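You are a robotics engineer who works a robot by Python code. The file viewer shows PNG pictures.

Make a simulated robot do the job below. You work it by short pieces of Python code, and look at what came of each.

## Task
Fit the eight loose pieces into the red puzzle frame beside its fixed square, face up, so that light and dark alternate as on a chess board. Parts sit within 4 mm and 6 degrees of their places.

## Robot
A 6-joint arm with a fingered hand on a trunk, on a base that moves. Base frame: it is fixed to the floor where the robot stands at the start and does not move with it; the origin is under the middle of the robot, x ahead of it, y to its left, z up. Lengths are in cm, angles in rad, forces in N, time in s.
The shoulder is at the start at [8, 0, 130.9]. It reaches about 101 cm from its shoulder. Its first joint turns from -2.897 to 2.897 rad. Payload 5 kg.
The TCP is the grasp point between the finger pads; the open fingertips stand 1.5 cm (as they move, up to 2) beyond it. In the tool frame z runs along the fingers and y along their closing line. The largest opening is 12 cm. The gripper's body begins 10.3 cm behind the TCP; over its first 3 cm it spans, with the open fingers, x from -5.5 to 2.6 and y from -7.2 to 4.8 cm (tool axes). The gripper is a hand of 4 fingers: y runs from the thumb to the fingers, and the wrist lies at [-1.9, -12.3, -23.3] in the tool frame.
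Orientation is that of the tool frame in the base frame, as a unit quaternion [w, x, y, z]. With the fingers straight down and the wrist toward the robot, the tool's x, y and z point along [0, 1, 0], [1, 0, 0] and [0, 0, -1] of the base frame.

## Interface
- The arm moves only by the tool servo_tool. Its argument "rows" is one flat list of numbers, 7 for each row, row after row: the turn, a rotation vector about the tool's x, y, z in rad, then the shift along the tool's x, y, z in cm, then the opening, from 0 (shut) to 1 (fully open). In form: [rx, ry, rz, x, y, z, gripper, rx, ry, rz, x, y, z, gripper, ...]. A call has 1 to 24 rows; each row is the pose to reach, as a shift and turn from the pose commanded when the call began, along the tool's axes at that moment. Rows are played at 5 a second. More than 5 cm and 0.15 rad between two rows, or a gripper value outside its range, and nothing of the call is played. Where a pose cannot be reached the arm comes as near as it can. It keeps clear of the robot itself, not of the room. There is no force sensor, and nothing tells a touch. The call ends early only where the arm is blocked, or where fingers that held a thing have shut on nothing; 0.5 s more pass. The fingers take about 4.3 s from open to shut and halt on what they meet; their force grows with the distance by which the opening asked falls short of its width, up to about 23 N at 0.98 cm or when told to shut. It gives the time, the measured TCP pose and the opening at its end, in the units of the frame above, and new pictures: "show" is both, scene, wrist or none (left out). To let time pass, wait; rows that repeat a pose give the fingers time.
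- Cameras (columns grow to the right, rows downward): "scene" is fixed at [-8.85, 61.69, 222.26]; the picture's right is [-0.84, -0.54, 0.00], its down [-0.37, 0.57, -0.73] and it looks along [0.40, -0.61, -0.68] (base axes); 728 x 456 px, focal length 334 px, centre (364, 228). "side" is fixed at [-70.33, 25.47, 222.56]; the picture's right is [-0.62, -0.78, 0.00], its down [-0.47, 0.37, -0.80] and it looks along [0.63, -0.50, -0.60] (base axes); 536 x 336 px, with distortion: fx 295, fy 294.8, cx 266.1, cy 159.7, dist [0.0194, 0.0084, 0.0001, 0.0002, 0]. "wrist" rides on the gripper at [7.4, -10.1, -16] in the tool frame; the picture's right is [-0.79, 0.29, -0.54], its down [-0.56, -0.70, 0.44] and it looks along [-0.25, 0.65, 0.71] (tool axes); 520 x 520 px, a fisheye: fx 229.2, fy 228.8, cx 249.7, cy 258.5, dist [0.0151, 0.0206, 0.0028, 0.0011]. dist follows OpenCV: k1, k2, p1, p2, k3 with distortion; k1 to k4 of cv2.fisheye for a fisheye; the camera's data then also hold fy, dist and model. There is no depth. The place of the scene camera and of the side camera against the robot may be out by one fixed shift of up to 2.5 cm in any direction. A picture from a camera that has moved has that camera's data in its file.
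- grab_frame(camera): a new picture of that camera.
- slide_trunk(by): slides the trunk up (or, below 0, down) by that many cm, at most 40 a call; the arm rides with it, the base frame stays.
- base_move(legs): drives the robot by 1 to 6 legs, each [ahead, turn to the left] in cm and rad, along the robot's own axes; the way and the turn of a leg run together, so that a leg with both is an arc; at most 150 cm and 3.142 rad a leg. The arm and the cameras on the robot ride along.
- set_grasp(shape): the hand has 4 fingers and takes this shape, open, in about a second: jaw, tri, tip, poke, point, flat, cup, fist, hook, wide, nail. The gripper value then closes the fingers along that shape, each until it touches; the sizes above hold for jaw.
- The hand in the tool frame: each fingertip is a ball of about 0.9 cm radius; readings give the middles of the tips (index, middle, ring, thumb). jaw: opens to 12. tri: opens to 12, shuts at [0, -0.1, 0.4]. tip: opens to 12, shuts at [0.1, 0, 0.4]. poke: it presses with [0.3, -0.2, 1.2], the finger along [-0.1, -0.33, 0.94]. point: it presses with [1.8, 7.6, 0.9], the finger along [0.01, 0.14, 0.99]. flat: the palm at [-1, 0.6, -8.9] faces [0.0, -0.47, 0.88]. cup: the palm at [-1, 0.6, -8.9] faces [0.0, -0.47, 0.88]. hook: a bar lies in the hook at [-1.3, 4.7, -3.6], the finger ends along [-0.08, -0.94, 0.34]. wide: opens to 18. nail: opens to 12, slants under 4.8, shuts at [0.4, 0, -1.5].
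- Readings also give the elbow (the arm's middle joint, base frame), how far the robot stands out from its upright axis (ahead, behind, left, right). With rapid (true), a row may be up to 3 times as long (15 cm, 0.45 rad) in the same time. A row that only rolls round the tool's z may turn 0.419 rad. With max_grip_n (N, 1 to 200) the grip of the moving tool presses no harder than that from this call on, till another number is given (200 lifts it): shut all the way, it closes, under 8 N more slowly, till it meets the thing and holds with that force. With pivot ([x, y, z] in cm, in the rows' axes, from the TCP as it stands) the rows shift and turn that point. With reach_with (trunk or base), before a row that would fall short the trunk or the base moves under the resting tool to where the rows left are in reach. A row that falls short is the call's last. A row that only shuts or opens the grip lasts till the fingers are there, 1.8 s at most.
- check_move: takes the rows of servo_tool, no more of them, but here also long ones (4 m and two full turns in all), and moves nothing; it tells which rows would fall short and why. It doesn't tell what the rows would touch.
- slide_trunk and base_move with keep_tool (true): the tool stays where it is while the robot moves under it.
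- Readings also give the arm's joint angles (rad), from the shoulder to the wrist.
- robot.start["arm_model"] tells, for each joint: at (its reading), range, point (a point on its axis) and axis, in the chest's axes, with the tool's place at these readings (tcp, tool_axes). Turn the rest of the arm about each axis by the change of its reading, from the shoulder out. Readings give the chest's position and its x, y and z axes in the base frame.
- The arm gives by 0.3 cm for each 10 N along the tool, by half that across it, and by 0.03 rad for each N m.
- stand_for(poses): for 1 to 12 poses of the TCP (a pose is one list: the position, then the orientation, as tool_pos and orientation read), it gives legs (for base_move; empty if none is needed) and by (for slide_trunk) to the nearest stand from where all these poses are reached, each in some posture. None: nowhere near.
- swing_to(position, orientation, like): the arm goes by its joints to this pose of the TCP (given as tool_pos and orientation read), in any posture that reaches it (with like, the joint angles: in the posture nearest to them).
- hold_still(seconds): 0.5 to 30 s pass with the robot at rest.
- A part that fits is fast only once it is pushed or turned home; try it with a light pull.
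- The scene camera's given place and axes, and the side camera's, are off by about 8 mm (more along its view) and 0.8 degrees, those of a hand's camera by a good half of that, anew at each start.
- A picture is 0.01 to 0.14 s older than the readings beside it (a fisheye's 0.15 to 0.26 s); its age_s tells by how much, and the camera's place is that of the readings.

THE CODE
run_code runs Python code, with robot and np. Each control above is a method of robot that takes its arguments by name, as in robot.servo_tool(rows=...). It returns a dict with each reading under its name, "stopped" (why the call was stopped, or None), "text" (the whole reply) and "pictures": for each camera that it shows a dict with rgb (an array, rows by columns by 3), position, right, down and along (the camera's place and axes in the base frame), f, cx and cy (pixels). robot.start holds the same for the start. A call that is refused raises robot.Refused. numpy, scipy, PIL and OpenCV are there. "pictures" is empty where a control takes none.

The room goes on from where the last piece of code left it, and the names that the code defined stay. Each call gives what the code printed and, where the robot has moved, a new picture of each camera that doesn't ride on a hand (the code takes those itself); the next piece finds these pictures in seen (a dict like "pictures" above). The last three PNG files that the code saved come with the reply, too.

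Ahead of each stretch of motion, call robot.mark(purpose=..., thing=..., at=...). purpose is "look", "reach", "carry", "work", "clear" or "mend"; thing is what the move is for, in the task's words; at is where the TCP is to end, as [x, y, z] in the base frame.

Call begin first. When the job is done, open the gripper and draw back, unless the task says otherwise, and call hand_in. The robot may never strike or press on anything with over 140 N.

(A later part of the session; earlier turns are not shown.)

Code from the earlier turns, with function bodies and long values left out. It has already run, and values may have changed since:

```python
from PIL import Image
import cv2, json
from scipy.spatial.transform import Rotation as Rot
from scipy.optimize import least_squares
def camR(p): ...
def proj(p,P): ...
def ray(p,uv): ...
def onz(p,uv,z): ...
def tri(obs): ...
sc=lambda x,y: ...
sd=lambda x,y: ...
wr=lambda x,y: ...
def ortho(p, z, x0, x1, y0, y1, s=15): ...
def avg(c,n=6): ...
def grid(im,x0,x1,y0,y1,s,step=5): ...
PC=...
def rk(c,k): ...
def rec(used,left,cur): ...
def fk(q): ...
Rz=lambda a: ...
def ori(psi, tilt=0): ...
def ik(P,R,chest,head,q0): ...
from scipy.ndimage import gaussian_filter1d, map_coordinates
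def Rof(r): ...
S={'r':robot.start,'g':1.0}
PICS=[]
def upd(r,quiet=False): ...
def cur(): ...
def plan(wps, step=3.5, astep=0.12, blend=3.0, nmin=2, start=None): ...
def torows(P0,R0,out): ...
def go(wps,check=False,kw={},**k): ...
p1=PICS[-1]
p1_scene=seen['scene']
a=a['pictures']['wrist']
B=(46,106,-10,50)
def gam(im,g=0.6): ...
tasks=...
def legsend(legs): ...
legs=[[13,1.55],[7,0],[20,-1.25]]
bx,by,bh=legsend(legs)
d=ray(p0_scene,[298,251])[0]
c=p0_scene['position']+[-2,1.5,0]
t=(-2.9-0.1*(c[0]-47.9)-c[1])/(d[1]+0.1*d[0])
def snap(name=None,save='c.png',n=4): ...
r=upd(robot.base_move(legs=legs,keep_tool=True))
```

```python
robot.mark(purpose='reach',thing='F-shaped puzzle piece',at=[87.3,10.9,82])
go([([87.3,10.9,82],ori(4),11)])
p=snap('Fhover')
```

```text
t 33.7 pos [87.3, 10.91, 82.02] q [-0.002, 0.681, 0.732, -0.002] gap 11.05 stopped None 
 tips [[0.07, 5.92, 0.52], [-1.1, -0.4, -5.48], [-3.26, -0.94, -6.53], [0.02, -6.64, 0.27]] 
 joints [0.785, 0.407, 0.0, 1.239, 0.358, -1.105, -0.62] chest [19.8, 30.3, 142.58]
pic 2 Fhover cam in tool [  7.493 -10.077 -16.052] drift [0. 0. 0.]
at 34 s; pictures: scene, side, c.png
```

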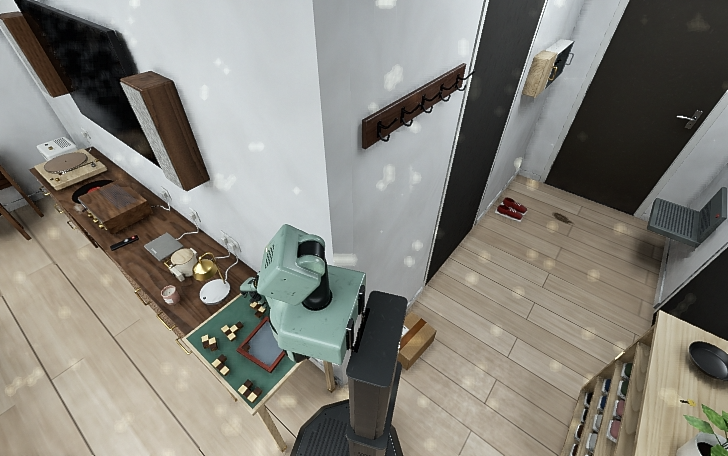

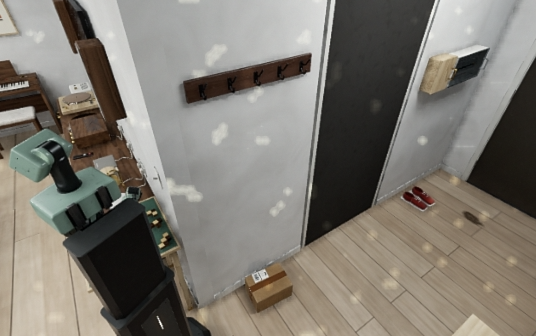

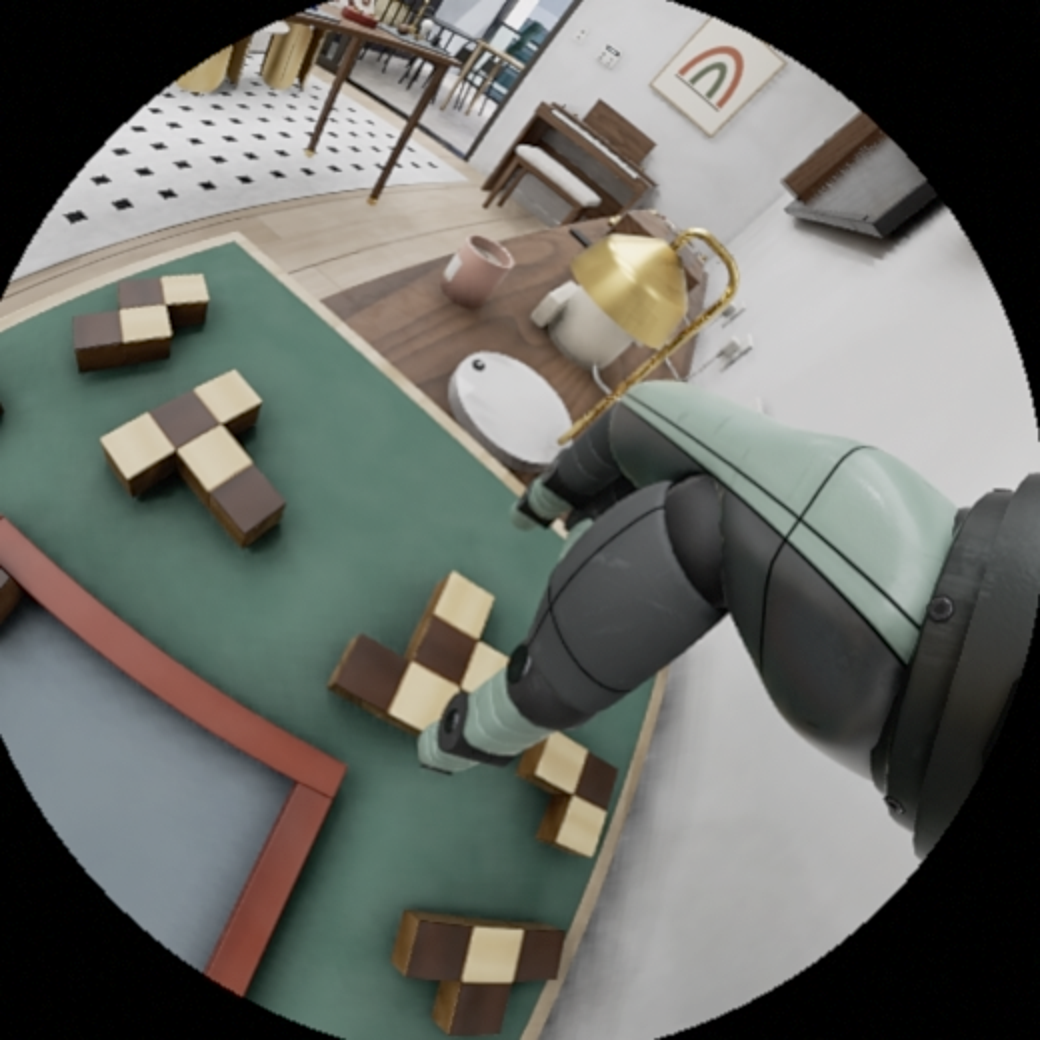

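```python
PC['X']={(0,0):0}
DK=['c','s','h','a','b','hf','hb']
def co(**k):
    A=np.zeros((3,len(DK)))
    for n,v in k.items(): A[:,DK.index(n)]=v
    return A
def piece_edges(cells):
    E=[]
    for (i,j),col in cells.items():
        for d in [(1,0),(0,1),(-1,0),(0,-1)]:
            t=(-d[1],d[0]); inner=(i+d[0],j+d[1]) in cells
            if inner and d in [(-1,0),(0,-1)]: continue
            ends=[]
            for sg in (-1,1):
                u=np.array([i+.5*d[0]+.5*sg*t[0],j+.5*d[1]+.5*sg*t[1],0]); tt=np.array([sg*t[0],sg*t[1],0.])
                side=(i+sg*t[0],j+sg*t[1]) in cells; diag=(i+sg*t[0]+d[0],j+sg*t[1]+d[1]) in cells
                if inner: v=-tt
                else: v=-np.array([d[0],d[1],0.])+(-tt if not side else (tt if diag else 0*tt))
                ends.append((u,v,not side))
            E.append((co(c=ends[0][0],s=ends[0][1],h=[0,0,1]),co(c=ends[1][0],s=ends[1][1],h=[0,0,1]),'in' if inner else ('topL' if col else 'topD')))
            if not inner:
                E.append((co(c=ends[0][0],s=ends[0][1]),co(c=ends[1][0],s=ends[1][1]),'bot'))
                if ends[1][2]: E.append((co(c=ends[1][0],s=ends[1][1]),co(c=ends[1][0],s=ends[1][1],h=[0,0,1]),'ver'))
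    return E
EDG={n:piece_edges(c) for n,c in PC.items()}
E=[]; cs=[np.array(v,float) for v in [(1,1,0),(-1,1,0),(-1,-1,0),(1,-1,0)]]
for k in range(4):
    for m in range(6):
        u0=cs[k]+(cs[(k+1)%4]-cs[k])*m/6; u1=cs[k]+(cs[(k+1)%4]-cs[k])*(m+1)/6
        E+=[(co(a=u0,hf=[0,0,1]),co(a=u1,hf=[0,0,1]),'fit'),(co(b=u0,hf=[0,0,1]),co(b=u1,hf=[0,0,1]),'fot'),(co(a=u0,hb=[0,0,1]),co(a=u1,hb=[0,0,1]),'fib'),(co(b=u0),co(b=u1),'fob')]
EDG['frame']=E
def boxes(n,V):
    c,s,h,a,b,hf,hb=[V[k] for k in DK]
    if n=='frame': return [([a,-b,0],[b,b,hf]),([-b,-b,0],[-a,b,hf]),([-b,a,0],[b,b,hf]),([-b,-b,0],[b,-a,hf])]
    o=[]; e=c/2-s
    for (i,j) in PC[n]:
        for d in [(1,0),(0,1)]:
            if (i+d[0],j+d[1]) in PC[n]: o.append(([i*c-e,j*c-e,0],[(i+d[0])*c+e,(j+d[1])*c+e,h]))
    return o or [([-e,-e,0],[e,e,h])]
V=dict(c=3.0,s=.08,h=1.8,a=8.9,b=10.5,hf=1.2,hb=.15,zt=74.7,eb=0.,fs=0.)
for k in ['mx','my','mz','mrx','mry','mrz']: V[k]=0.
INST={}
def addinst(key,shape,x,y,yaw,mode='table',z=None):
    INST[key]=(shape,mode); V[key+'.x']=x;V[key+'.y']=y;V[key+'.t']=np.radians(yaw)
    if mode=='free': V[key+'.z']=z;V[key+'.rx']=0.;V[key+'.ry']=0.
def ipose(key,V):
    sh,mode=INST[key]; t=V[key+'.t']; R=np.array([[np.cos(t),-np.sin(t),0],[np.sin(t),np.cos(t),0],[0,0,1]])
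    if mode=='free': return np.array([V[key+'.x'],V[key+'.y'],V[key+'.z']]),cv2.Rodrigues(np.array([V[key+'.rx'],V[key+'.ry'],0.]))[0]@R
    return np.array([V[key+'.x'],V[key+'.y'],V['zt']+(V['hb'] if mode=='in' else 0)]),R
def cam(i,V):
    p=PICS[i]
    if 'R0' not in p: p['R0']=camR(p)
    g=lambda k:V.get('p%d.%s'%(i,k),0.)
    R=cv2.Rodrigues(np.array([V['mrx']+g('rx'),V['mry']+g('ry'),V['mrz']+g('rz')]))[0]@p['R0']
    pos=p['position']+p['R']@np.array([V['mx'],V['my'],V['mz']])+np.array([g('x'),g('y'),g('z')])
    return dict(position=pos,right=R[0],down=R[1],along=R[2],f=p['f']*(1+V['fs']),fy=p['fy']*(1+V['fs']),cx=p['cx'],cy=p['cy'],dist=p['dist'],model='fisheye',rgb=p['rgb'])
def handmask(i):
    p=PICS[i]
    if 'mask' in p: return p['mask']
    m=np.ones((1040,1040),np.uint8); cv2.circle(m,(500,518),530,0,-1)
    cv2.fillPoly(m,[np.array([(620,380),(700,375),(1040,460),(1040,900),(860,790),(750,700),(715,630),(640,700),(560,740),(500,700),(500,650),(540,570),(560,520),(535,470),(560,425)])],1)
    uv=proj(cam(i,V),p['P']+p['tips']@p['R'].T)*2
    ti=lambda v:(int(v[0]),int(v[1]))
    cv2.line(m,ti(uv[3]),(575,650),1,66); cv2.line(m,ti(uv[3]*.7+np.array([575,680])*.3),(575,680),1,92); cv2.line(m,ti(uv[0]),(590,460),1,52)
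    p['mask']=m[::2,::2]; return p['mask']
def occluded(Pw,C,keys,V):
    oc=np.zeros(len(Pw),bool)
    for k in keys:
        t,R=ipose(k,V); o=(Pw-t)@R; d=(C-t)@R-o; d=np.where(np.abs(d)<1e-9,1e-9,d)
        for lo,hi in boxes(INST[k][0],V):
            t1=(np.array(lo)+.01-o)/d; t2=(np.array(hi)-.01-o)/d
            tn=np.minimum(t1,t2).max(1); tf=np.maximum(t1,t2).min(1)
            oc|=(tn<tf)&(tf>0)
    return oc
def samples(i,V,fr=(.25,.5,.75),usemask=True):
    p=PICS[i]; cm=cam(i,V); D=np.array([V[k] for k in DK]); out={}
    for k in p['keys']:
        E=EDG[INST[k][0]]; t,R=ipose(k,V)
        A=np.array([e[0]+(e[1]-e[0])*f for e in E for f in fr]); T=np.array([(e[1]-e[0])@D for e in E for f in fr]); ty=np.array([e[2] for e in E for f in fr])
        T=T/np.linalg.norm(T,axis=1)[:,None]@R.T
        Pw=(A@D)@R.T+t; uv=proj(cm,Pw); tg=proj(cm,Pw+.01*T)-uv; sc_=np.linalg.norm(tg,axis=1); tg/=sc_[:,None]
        ok=(uv>4).all(1)&(uv<515).all(1)&~occluded(Pw,cm['position'],p['keys'],V)
        if usemask: ok&=handmask(i)[np.clip(uv[:,1],0,519).astype(int),np.clip(uv[:,0],0,519).astype(int)]==0
        out[k]=dict(A=A[ok],uv=uv[ok],tg=tg[ok],ty=ty[ok],P=Pw[ok],T=T[ok],sc=sc_[ok]*100)
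    return out
WT={'in':1,'topL':.8,'topD':.6,'bot':.3,'ver':.4,'fit':.7,'fot':.7,'fib':.3,'fob':.25}
def measure(i,V,rng):
    p=PICS[i]; im=p['rgb'].astype(np.float32); sm=samples(i,V); den=samples(i,V,np.linspace(.04,.96,12),False)
    dU=np.concatenate([d['uv'] for d in den.values()]); dT=np.concatenate([d['tg'] for d in den.values()]); dP=np.concatenate([d['P'] for d in den.values()])
    obs=[]; o=np.arange(-rng-2.5,rng+2.51,.25)
    for k,s in sm.items():
        if not len(s['uv']): continue
        uv,tg=s['uv'],s['tg']; n=np.stack([-tg[:,1],tg[:,0]],1)
        al=np.linspace(-1,1,5)[None]*np.minimum(.28*s['sc'],3.5)[:,None]
        q=(uv[:,None,None]+n[:,None,None]*o[None,:,None,None]+tg[:,None,None]*al[:,None,:,None]).astype(np.float32)
        pr=cv2.remap(im,q[...,0].reshape(len(uv),-1),q[...,1].reshape(len(uv),-1),cv2.INTER_CUBIC).reshape(len(uv),len(o),5,3).mean(2)
        g=gaussian_filter1d(pr,2.2,axis=1,order=1)*4; lum=g.mean(2); gm=np.sqrt(lum**2+3*((g-lum[...,None])**2).mean(2))
        pk=np.zeros_like(gm); pk[:,1:-1]=gm[:,1:-1]*((gm[:,1:-1]>=gm[:,:-2])&(gm[:,1:-1]>gm[:,2:])); pk[:,np.abs(o)>rng]=0
        j=np.argmax(pk*np.exp(-.5*(o/(rng*.9))**2),1); j=np.clip(j,1,len(o)-2); ar=np.arange(len(uv))
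        a,b,c=gm[ar,j-1],gm[ar,j],gm[ar,j+1]; off=o[j]+.25*.5*(a-c)/np.minimum(a-2*b+c,-1e-6)
        d=dU[None]-uv[:,None]; dn=np.abs((d*n[:,None]).sum(2)); dt=np.abs((d*tg[:,None]).sum(2))
        d3=dP[None]-s['P'][:,None]; d3=np.linalg.norm(d3-(d3*s['T'][:,None]).sum(2)[...,None]*s['T'][:,None],axis=2)
        near=np.where((dt<2.5)&(d3>.03),dn,99).min(1)
        w=np.array([WT[t] for t in s['ty']])*np.minimum(1,pk[ar,j]/10)*(pk[ar,j]>2.5)
        strong=np.isin(s['ty'],['in','topL'])
        w*=np.where(near<2.6,np.where(strong&(b>20),.5,0),1)
        ok=w>0
        if ok.any(): obs.append(dict(i=i,k=k,A=s['A'][ok],n=n[ok],uv=(uv+n*off[:,None])[ok],w=w[ok],sg=np.tanh(lum[ar,j]/25)[ok],ty=s['ty'][ok]))
    return obs
def resid(obs,V):
    D=np.array([V[k] for k in DK]); out=[None]*len(obs); ps={}
    for i in set(o['i'] for o in obs):
        js=[j for j,o in enumerate(obs) if o['i']==i]; Ps=[]
        for j in js:
            o=obs[j]
            if o['k'] not in ps: ps[o['k']]=ipose(o['k'],V)
            t,R=ps[o['k']]; Ps.append((o['A']@D)@R.T+t)
        uv=proj(cam(i,V),np.concatenate(Ps)); a=0
        for j in js:
            o=obs[j]; m=len(o['w']); out[j]=((uv[a:a+m]-o['uv'])*o['n']).sum(1)-V['eb']*o['sg']; a+=m
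    return out
def fit(pics,free,priors={},rngs=(3,2,1.5),only=None,types=None,verbose=True,extra=None):
    for k in free: V.setdefault(k,0.)
    for rng in rngs:
        obs=[o for i in pics for o in measure(i,V,rng) if only is None or o['k'] in only]
        if types:
            for o in obs: o['w']=o['w']*np.isin(o['ty'],types)
        w=np.concatenate([o['w'] for o in obs]); sg=max(.3,rng*.25)
        def f(x):
            W=dict(V); W.update(zip(free,x)); r=np.concatenate(resid(obs,W))
            r=np.sign(r)*sg*np.sqrt(np.log1p((r/sg)**2))
            return np.r_[r*w/.3,[(W[k]-m)/s for k,(m,s) in priors.items() if k in free],extra(W) if extra else []]
        so=least_squares(f,[V[k] for k in free],x_scale='jac',max_nfev=15); V.update(zip(free,map(float,so.x)))
    r=np.concatenate(resid(obs,V)); sd=np.sqrt(np.diag(np.linalg.pinv(so.jac.T@so.jac)))
    if verbose: print('n',len(r),'med abs px',np.median(np.abs(r[w>0])).round(3))
    return obs,dict(zip(free,sd))
def overlay(i,fn,box=(0,130,350,520),z=3,mask=False):
    x0,y0,x1,y1=box; im=gam(PICS[i]['rgb'],.65).copy()
    if mask: im[handmask(i)>0]//=2
    im=cv2.resize(im[y0:y1,x0:x1],None,fx=z,fy=z,interpolation=cv2.INTER_CUBIC)
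    for k,s in samples(i,V,np.linspace(0,1,7)).items():
        for uv in s['uv']: cv2.circle(im,(int(((uv[0]-x0+.5)*z-.5)*16),int(((uv[1]-y0+.5)*z-.5)*16)),16,(255,0,255) if INST[k][1]=='free' else (0,255,255),-1,cv2.LINE_AA,4)
    Image.fromarray(im).save(fn)
init={'frame':(68.75,22.1,3.1),'X':(76.1,29.85,3.1),'S':(92.9,38.7,-30),'T5':(88.65,29.05,-9),'F':(87.35,10.75,4),'W':(57.0,3.45,3),'L':(78.25,42.3,-2),'U':(59.5,43.7,-1)}
c0=PICS[0]['position']
for n,(x,y,t) in init.items():
    k=(c0[2]-76.4)/(c0[2]-77) if n!='frame' else (c0[2]-75.9)/(c0[2]-77)
    addinst(n,n,c0[0]+(x-c0[0])*k,c0[1]+(y-c0[1])*k,t,'in' if n=='X' else 'table')
w2=lambda i,x,y:(PICS[i],np.array([x/2-.5,y/2-.5]))
print(tri([w2(0,355,440),w2(2,177,450)]),tri([w2(0,459,585),w2(2,347,765)]),tri([w2(0,505,551),w2(2,460,686)]),tri([w2(0,333,306),w2(2,234,241)]))
print('V',onz(PICS[2],np.array([[560,760],[598,782],[580,825]])/2,76.5),'T4',onz(PICS[2],np.array([[441,950],[493,953],[540,955]])/2,76.5))
overlay(0,'a.png',mask=True) if PICS[0].update(keys=list(init)) is None else 0
```

```text
(array([85.605, 27.609, 78.388]), [array([-0. , -0.2]), array([0. , 0.4])]) (array([78.867, 12.859, 78.284]), [array([-0.4, -0.2]), array([0.7, 0.5])]) (array([84.75 , 10.013, 78.585]), [array([-0.1, -0. ]), array([0.2, 0.1])]) (array([102.376,  41.129,  76.486]), [array([-0.,  0.]), array([ 0., -0.])])
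V [[84.774  1.476 76.5  ]
 [84.648 -1.868 76.5  ]
 [81.676 -1.466 76.5  ]] T4 [[72.694  4.17  76.5  ]
 [73.268  1.255 76.5  ]
 [73.766 -1.756 76.5  ]]
at 34 s; pictures: a.png
```

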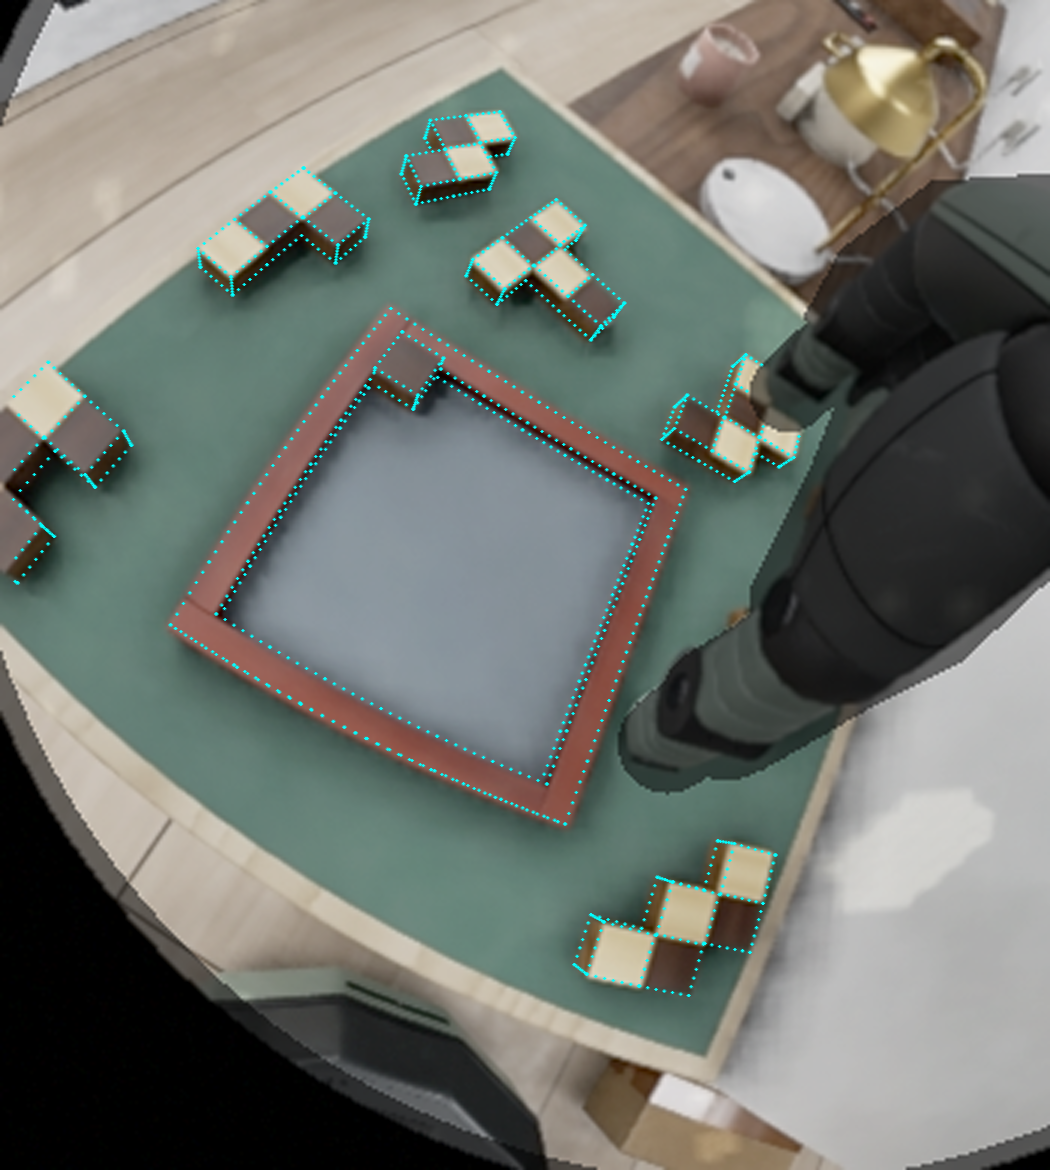

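```python
k=(c0[2]-78.4)/(c0[2]-76.45)
for n in init:
    V[n+'.x']=c0[0]+(V[n+'.x']-c0[0])*k; V[n+'.y']=c0[1]+(V[n+'.y']-c0[1])*k
V.update(c=2.8,a=8.45,b=10.0,zt=76.6,h=1.8,hf=1.2,hb=.15)
q=onz(PICS[2],[[598/2,782/2],[493/2,953/2]],78.4)
addinst('V','V',q[0,0],q[0,1],1); addinst('T4','T4',q[1,0],q[1,1],11)
p=dict(p0_wrist); p.update(P=np.array(robot.start['tool_pos']),R=Rof(robot.start),tips=np.array(robot.start['fingertips']),name='start'); PICS.append(p)
for p in PICS: p['keys']=list(INST)
pk=lambda ks,s='x y t':[k+'.'+a for k in ks for a in s.split()]
ck=lambda iis:pk(['p%d'%i for i in iis],'x y z rx ry rz')
def cpri(iis,sp=.03,sr=.001): return {k:(0,sr if '.r' in k else sp) for k in ck(iis)}
MP={'mx':(0,.3),'my':(0,.3),'mz':(0,.3),'mrx':(0,.006),'mry':(0,.006),'mrz':(0,.006),'fs':(0,.002),'hb':(.2,.2),'eb':(0,.3)}
hold=lambda ks,sp=1.,sr=.1:{k:(V[k],sr if k.endswith('.t') else sp) for k in pk(ks)}
fit([0,1,2],pk(INST)+ck([1,2]),{**cpri([1,2],.2,.005),**hold(INST)},rngs=(4,3))
GL=DK+['zt','eb','fs','mx','my','mz','mrx','mry','mrz']
obs,sd=fit([0,1,2],pk(INST)+ck([0,1,2])+GL,{**cpri([0,1,2]),**MP,**hold(INST)},rngs=(3,2,1.5))
def rep(ks,sd):
    print('  '.join('%s=%.3f(%.3f)'%(k,np.degrees(V[k]) if (k.endswith('.t') or 'r' in k[-2:-1]) else V[k],np.degrees(sd.get(k,0)) if (k.endswith('.t') or 'r' in k[-2:-1]) else sd.get(k,0)) for k in ks))
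rep(GL,sd)
for n in INST: rep(pk([n]),sd)
for i in range(3): rep(ck([i]),sd)
overlay(0,'a.png'); overlay(2,'b.png'); overlay(3,'c.png',(190,230,410,450),5)
```

```text
n 1070 med abs px 0.312
n 1061 med abs px 0.089
c=2.799(0.009)  s=0.030(0.006)  h=1.848(0.035)  a=8.464(0.020)  b=10.030(0.023)  hf=1.738(0.053)  hb=0.647(0.079)  zt=76.273(0.308)  eb=0.158(0.023)  fs=0.000(0.002)  mx=-0.056(0.217)  my=0.055(0.219)  mz=0.009(0.300)  mrx=0.020(0.097)  mry=0.152(0.091)  mrz=0.010(0.128)
frame.x=68.297(0.217)  frame.y=22.217(0.218)  frame.t=3.500(0.151)
X.x=74.979(0.217)  X.y=29.670(0.218)  X.t=3.729(1.863)
S.x=91.605(0.216)  S.y=38.246(0.217)  S.t=-30.174(0.324)
T5.x=87.346(0.214)  T5.y=28.918(0.215)  T5.t=-10.123(0.222)
F.x=86.152(0.225)  F.y=11.299(0.223)  F.t=4.251(0.235)
W.x=56.915(0.236)  W.y=4.179(0.234)  W.t=5.072(0.229)
L.x=77.395(0.213)  L.y=41.814(0.215)  L.t=-1.567(0.313)
U.x=59.289(0.214)  U.y=43.141(0.223)  U.t=-0.450(0.320)
V.x=84.093(0.236)  V.y=-0.200(0.238)  V.t=-1.688(0.440)
T4.x=73.510(0.234)  T4.y=2.497(0.233)  T4.t=10.656(0.338)
p0.x=-0.056(0.025)  p0.y=0.038(0.026)  p0.z=0.002(0.022)  p0.rx=0.031(0.042)  p0.ry=0.117(0.044)  p0.rz=0.040(0.039)
p1.x=0.058(0.025)  p1.y=-0.040(0.026)  p1.z=0.001(0.022)  p1.rx=-0.051(0.042)  p1.ry=-0.113(0.044)  p1.rz=0.035(0.039)
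p2.x=-0.002(0.029)  p2.y=0.002(0.029)  p2.z=-0.003(0.028)  p2.rx=0.021(0.050)  p2.ry=-0.000(0.051)  p2.rz=-0.075(0.043)
at 34 s; pictures: a.png, b.png, c.png
```

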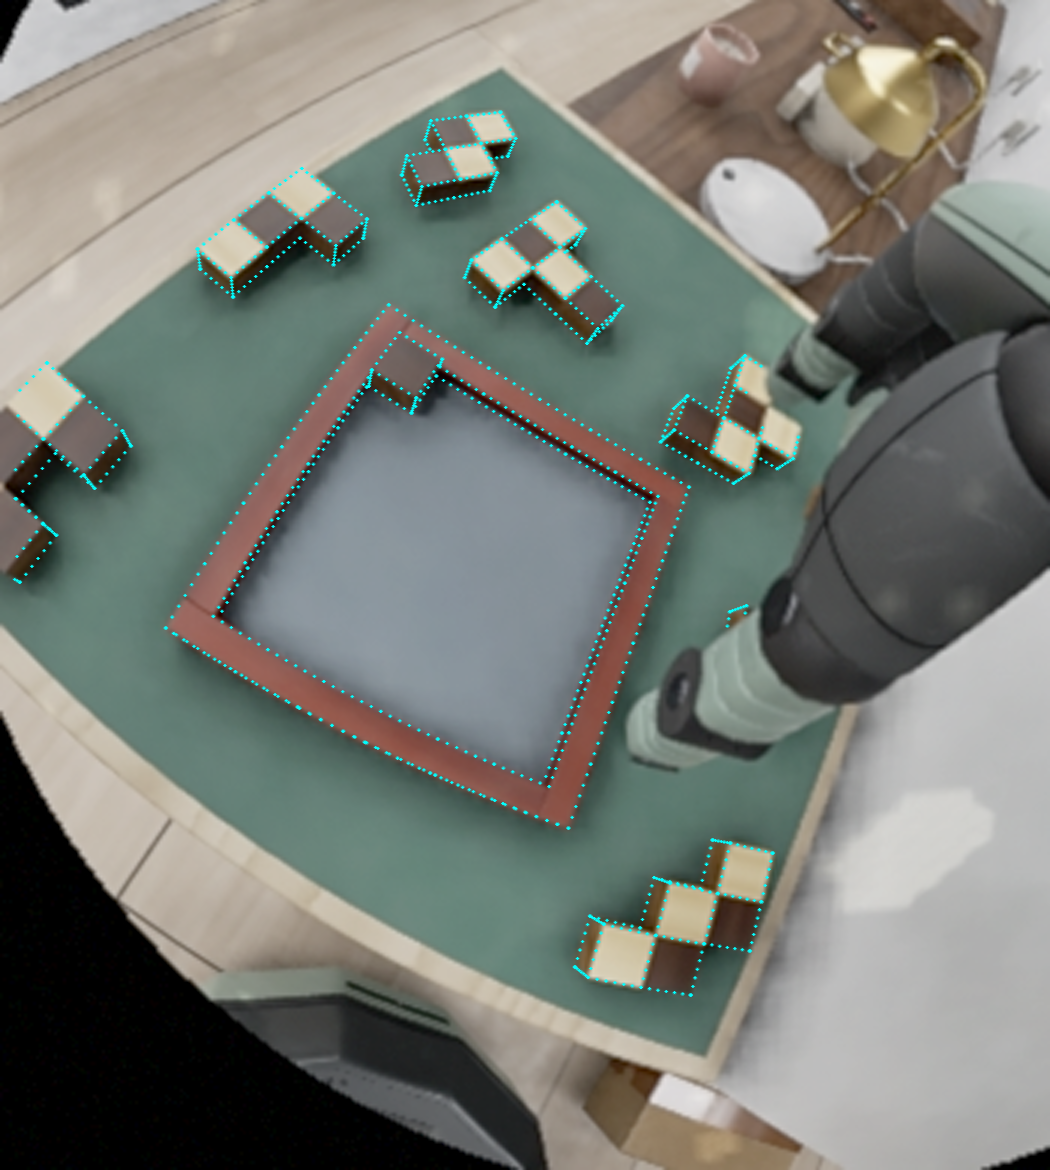

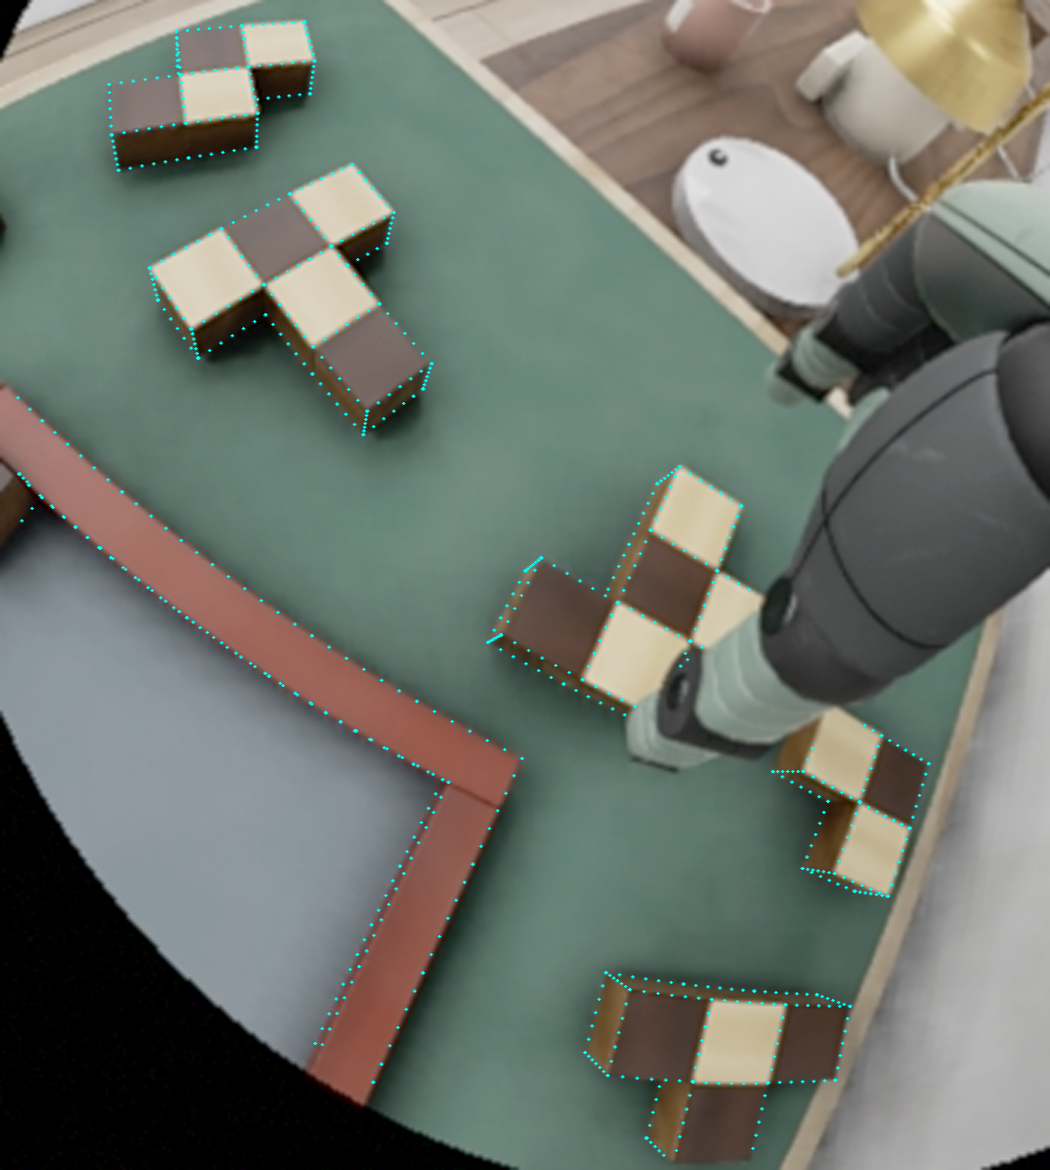

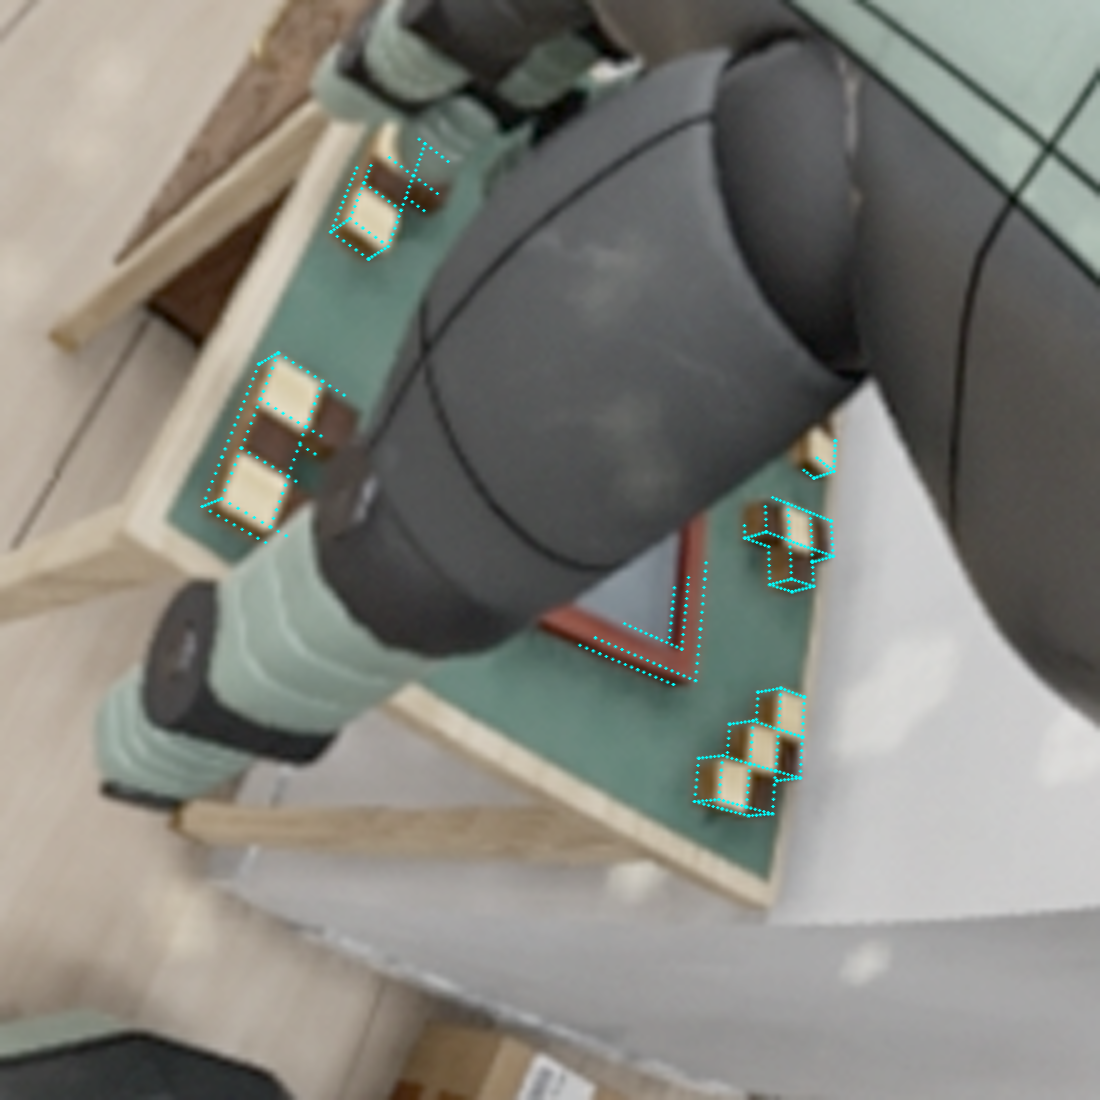

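```python
def view(i,target,fov=5.,n=500,up=(0,0,1),g=.65):
    cm=cam(i,V); w=np.array(target,float)-cm['position']; L=np.linalg.norm(w); w/=L
    r=np.cross(w,up); r/=np.linalg.norm(r); d=np.cross(w,r)
    a=(np.arange(n)-n/2+.5)/n*fov; X,Y=np.meshgrid(a,a)
    uv=proj(cm,np.array(target)+X[...,None]*r+Y[...,None]*d).astype(np.float32)
    im=cv2.remap(gam(PICS[i]['rgb'],g),uv[...,0],uv[...,1],cv2.INTER_CUBIC)
    def pj(P):
        q=np.atleast_2d(P)-cm['position']; z=q@w; return np.stack([q@r/z*L,q@d/z*L],1)/fov*n+n/2-.5
    return im,pj
def tipview(i):
    p=PICS[i]; ims=[]
    for j in (0,3):
        T=p['P']+p['R']@p['tips'][j]+ (p['position']-p['P']-p['R']@CIT)
        im,pj=view(i,T); cv2.circle(im,(250,250),90,(255,255,0),1); cv2.circle(im,(250,250),2,(255,255,0),-1)
        for a,col in zip(p['R'].T,[(255,0,0),(0,255,0),(0,0,255)]):
            q=pj(T+a*.5)[0]; cv2.line(im,(250,250),(int(q[0]),int(q[1])),col,1); print(j,(q-249.5)/50)
        ims.append(im)
    return np.hstack(ims)
CIT=np.array([7.37,-10.08,-16.02])
Image.fromarray(np.vstack([tipview(2),tipview(3)])).save('a.png')
Image.fromarray(np.vstack([np.hstack([view(2,[86,25,77.2],10,g=.5)[0],view(2,[85,13,77.2],10,g=.5)[0]]),np.hstack([view(2,[73,4,77.2],10,g=.5)[0],view(0,[74.5,29,77.8],10,g=.5)[0]])])).save('b.png')
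```

```text
0 [-0.915  0.288]
0 [-0.41  -0.615]
0 [0.002 0.717]
3 [-0.416  0.827]
3 [-0.907 -0.365]
3 [0.005 0.432]
0 [-0.937  0.244]
0 [-0.357 -0.618]
0 [-0.001  0.731]
3 [-0.412  0.829]
3 [-0.909 -0.366]
3 [-0.003  0.428]
at 34 s; pictures: a.png, b.png
```

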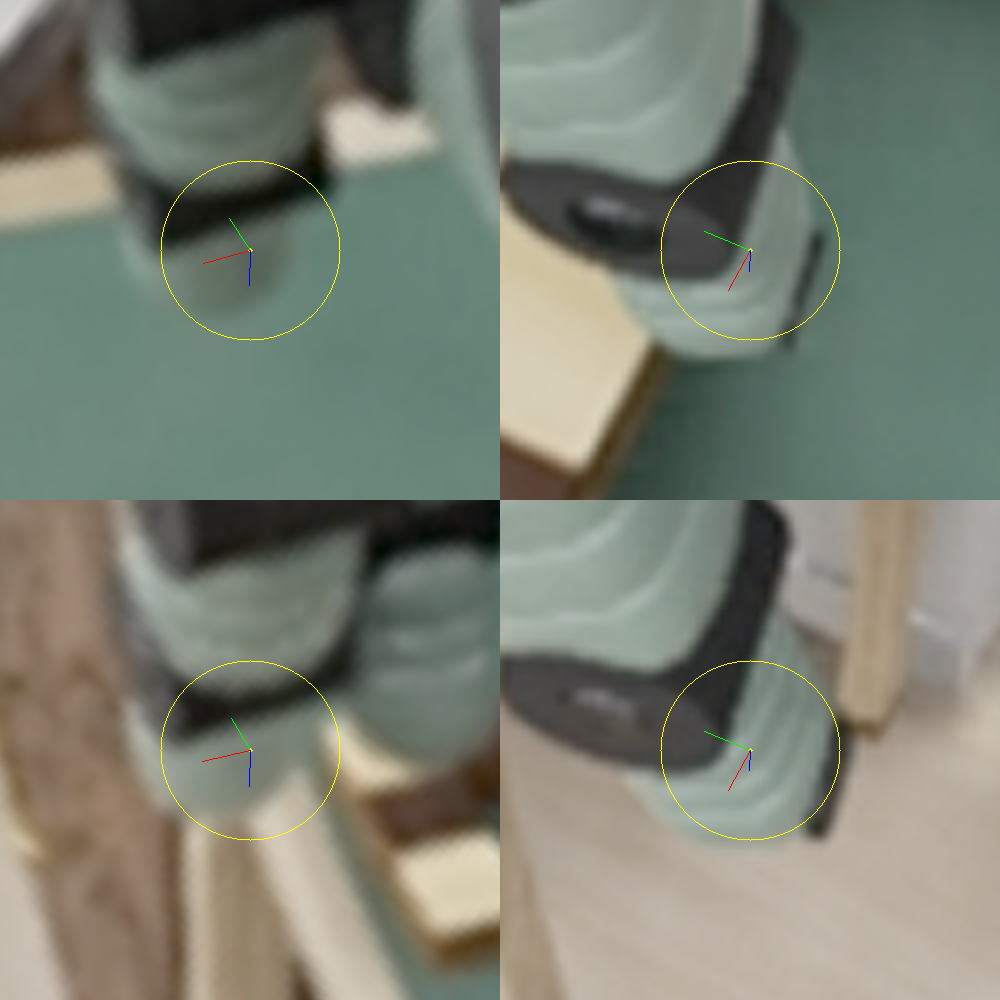

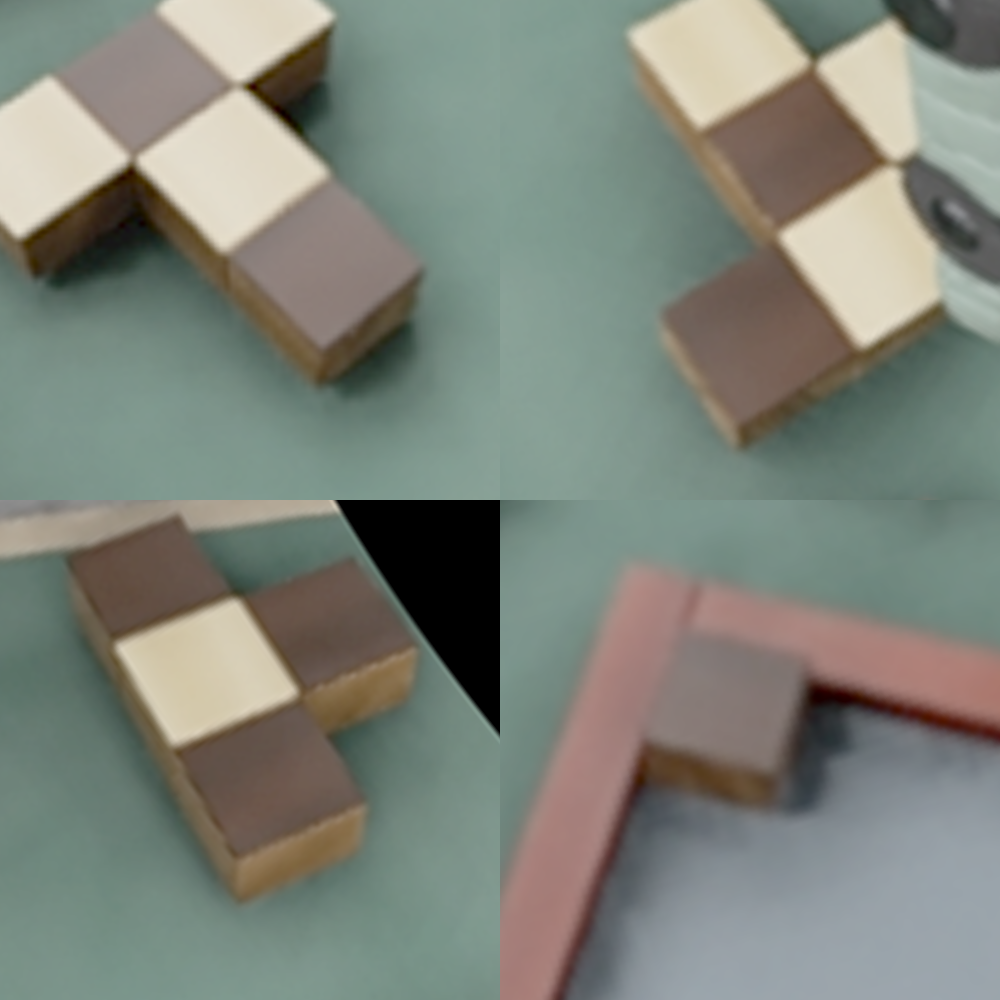

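```python
MP.update(mx=(-.24,.08),my=(-.08,.08),mz=(.12,.12))
obs,sd=fit([0,1,2],pk(INST)+ck([0,1,2])+GL,{**cpri([0],.1,.002),**cpri([1,2]),**MP,**hold(INST)},rngs=(2,1.5))
rep(GL,sd); rep(pk(['F','frame']),sd)
def ppt(key,u,v):  # base xy of a piece point given in cells
    t,R=ipose(key,V); return (t+R@np.array([u*V['c'],v*V['c'],0]))
psi=np.degrees(V['F.t']); R=ori(psi)
G=ppt('F',0,0); G[2]=V['zt']+V['h']-.55
T=G-R@np.array([.04,-.27,.42]); print(T,psi)
robot.mark(purpose='reach',thing='F-shaped puzzle piece',at=list(T))
go([(T,R,9.9)],step=1.6)
def grip(gap,n=1,N=None):
    S['g']=gap/12; kw={} if N is None else dict(max_grip_n=N)
    return upd(robot.servo_tool(rows=[0,0,0,0,0,0,S['g']]*n,**kw))
p=snap('Fdown'); p['keys']=list(INST); i=len(PICS)-1
obs,sd=fit([i],ck([i]),cpri([i],.1,.003)); rep(ck([i]),sd)
overlay(i,'c.png')
```

```text
n 1060 med abs px 0.086
c=2.810(0.009)  s=0.031(0.006)  h=1.854(0.035)  a=8.495(0.021)  b=10.063(0.024)  hf=1.736(0.053)  hb=0.644(0.079)  zt=76.083(0.145)  eb=0.159(0.023)  fs=-0.000(0.002)  mx=-0.226(0.078)  my=-0.069(0.078)  mz=0.121(0.120)  mrx=0.024(0.105)  mry=0.036(0.097)  mrz=-0.074(0.133)
F.x=86.078(0.102)  F.y=11.079(0.099)  F.t=4.134(0.240)  frame.x=68.177(0.094)  frame.y=22.065(0.088)  frame.t=3.410(0.158)
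[86.35  11.058 77.808] 4.133639214243557
t 35.2 pos [86.45, 10.98, 77.81] q [0.003, 0.681, 0.732, 0.001] gap 10.32 stopped None 
 tips [[0.1, 4.78, 0.68], [-1.17, -0.34, -5.92], [-3.3, -0.81, -6.76], [0.0, -5.11, 0.59]] 
 joints [0.796, 0.387, 0.0, 1.136, 0.394, -0.986, -0.686] chest [19.8, 30.31, 142.58]
pic 4 Fdown cam in tool [  7.271 -10.18  -16.069] drift [0. 0. 0.]
n 290 med abs px 0.115
p4.x=0.088(0.019)  p4.y=0.188(0.012)  p4.z=-0.154(0.011)  p4.rx=0.009(0.047)  p4.ry=0.009(0.056)  p4.rz=0.032(0.018)
at 35 s; pictures: scene, side, c.png
```

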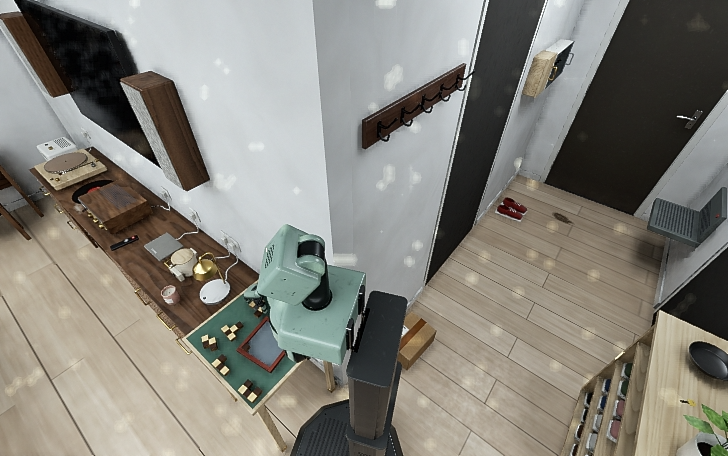

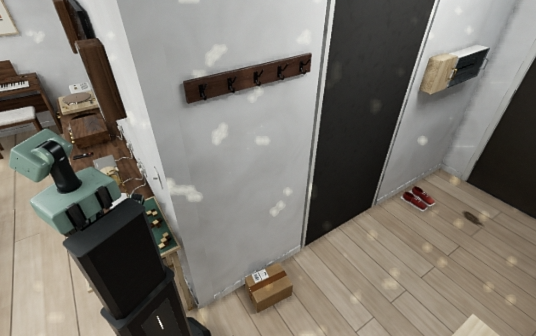

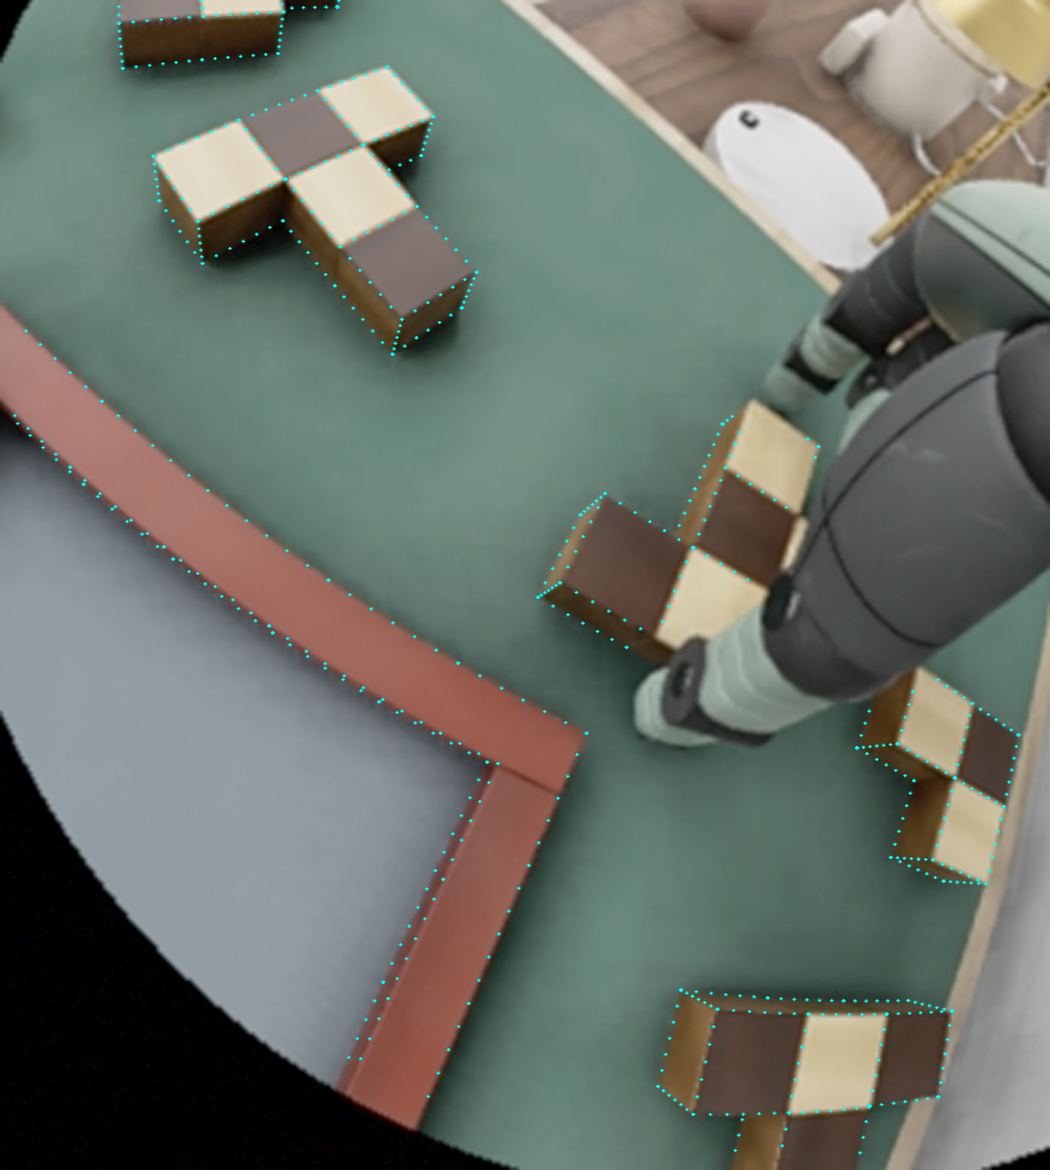

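```python
def clone(new,old,mode='free'):
    t,R=ipose(old,V); addinst(new,INST[old][0],t[0],t[1],np.degrees(V[old+'.t']),mode,t[2])
BASE=['frame','X','S','T5','W','L','U','V','T4']
clone('F4','F'); PICS[4]['keys']=BASE+['F4']
F6='x y z t rx ry'
obs,sd=fit([4],ck([4])+pk(['F4'],F6),cpri([4],.15,.003)); rep(ck([4]),sd); rep(pk(['F4'],F6),sd)
print(S['r']['text'])
for i,p in enumerate(PICS):
    if 'read' not in p: continue
    rd=p['read']; Pf,Rf,_=fk(np.array(rd['joint angles'])); CA=np.array(rd['chest axes']).T
    Pf=CA@Pf+rd['chest position']; Rf=CA@Rf; cm=cam(i,V)
    print(i,'read-fk',p['P']-Pf,np.degrees(Rot.from_matrix(p['R']@Rf.T).as_rotvec()),'cam in fk',Rf.T@(p['position']-Pf),'vis cam in fk',Rf.T@(cm['position']-Pf),'rot',np.degrees(Rot.from_matrix(camR(p)@Rf).as_rotvec()),np.degrees(Rot.from_matrix(camR(p)@p['R']).as_rotvec()))
Image.fromarray(np.vstack([tipview(4),np.hstack([view(4,[90,11.5,78],10)[0],view(4,[82,11,78],10)[0]])])).save('a.png')
```

```text
n 291 med abs px 0.112
p4.x=0.085(0.021)  p4.y=0.192(0.013)  p4.z=-0.155(0.011)  p4.rx=0.002(0.050)  p4.ry=-0.006(0.059)  p4.rz=0.036(0.019)
F4.x=86.099(0.092)  F4.y=11.103(0.046)  F4.z=76.117(0.112)  F4.t=4.452(0.307)  F4.rx=0.275(0.862)  F4.ry=-0.810(0.871)
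clock: 35.2
tool_pos: [86.45, 10.98, 77.81]
orientation: [0.003, 0.681, 0.732, 0.001]
finger_gap: 10.32
shape: tip
fingertips: [[0.1, 4.78, 0.68], [-1.17, -0.34, -5.92], [-3.3, -0.81, -6.76], [0.0, -5.11, 0.59]]
joint angles: [0.796, 0.387, 0.0, 1.136, 0.394, -0.986, -0.686]
elbow: [44.35, 23.77, 106.2]
joints allow a turn about the tool's z of: [1.92, -0.873]
trunk travel left (down, up): [-70.6, 13.4]
robot x, y, heading: [19.55, 30.59, 0.315]
stands out: [63.9, 29.6, 33.8, 45.1]
chest position: [19.8, 30.31, 142.58]
chest axes: [[0.9516, 0.3072, -0.0001], [-0.3072, 0.9516, 0.0002], [0.0001, -0.0001, 1.0]]
0 read-fk [-0.024  0.052  0.154] [-0.207 -0.035  0.13 ] cam in fk [  7.393 -10.027 -16.116] vis cam in fk [  7.277 -10.222 -16.004] rot [  34.94   -48.228 -140.462] [  34.757  -48.251 -140.692]
1 read-fk [0.044 0.011 0.074] [-0.029 -0.051  0.015] cam in fk [  7.349 -10.13  -16.109] vis cam in fk [  7.108 -10.179 -16.001] rot [  34.883  -48.083 -140.572] [  34.839  -48.028 -140.614]
2 read-fk [-0.081 -0.222 -0.048] [-0.121  0.121 -0.158] cam in fk [  7.336 -10.117 -16.012] vis cam in fk [  7.117 -10.195 -15.877] rot [  34.859  -47.98  -140.613] [  34.686  -48.205 -140.49 ]
4 read-fk [ 0.138 -0.106  0.208] [-0.165 -0.023 -0.072] cam in fk [  7.215 -10.043 -16.254] vis cam in fk [  7.174 -10.015 -15.977] rot [  35.011  -48.205 -140.443] [  34.771  -48.264 -140.466]
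0 [-0.905  0.312]
0 [-0.433 -0.625]
0 [0.    0.698]
3 [-0.569  0.734]
3 [-0.82  -0.493]
3 [-0.003  0.465]
at 35 s; pictures: a.png
```

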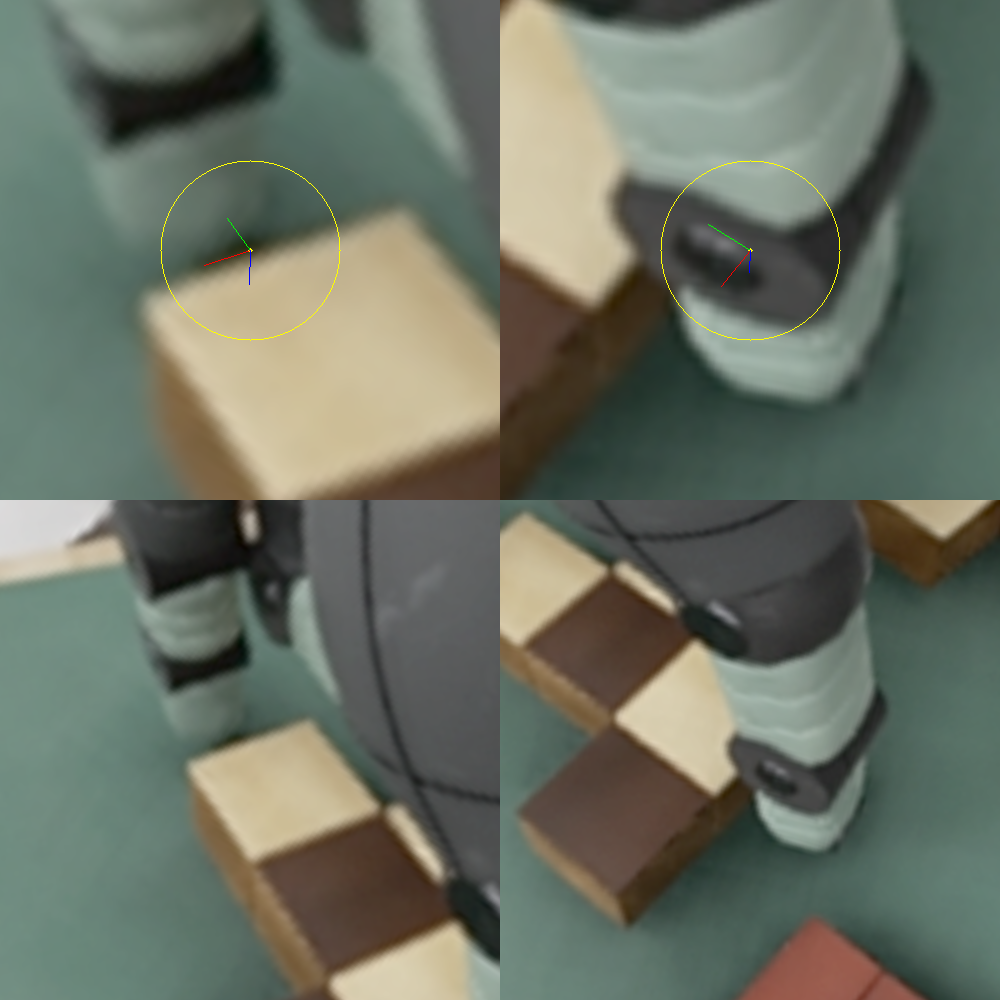

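```python
r=robot.check_move(rows=[0,0,0,0,0,0,S['g']]); print(r)
```

```text
{'stopped': None, 'text': 'every row is in reach\nfingertips at the last pose, as now bent (base frame): [[91.1, 11.5, 77.1], [86.0, 9.8, 83.7], [85.7, 7.7, 84.5], [81.3, 10.7, 77.1]]', 'every row is in reach': '', 'fingertips at the last pose, as now bent (base frame)': [[91.1, 11.5, 77.1], [86.0, 9.8, 83.7], [85.7, 7.7, 84.5], [81.3, 10.7, 77.1]], 'pictures': {}}
at 35 s; pictures: scene, side
```

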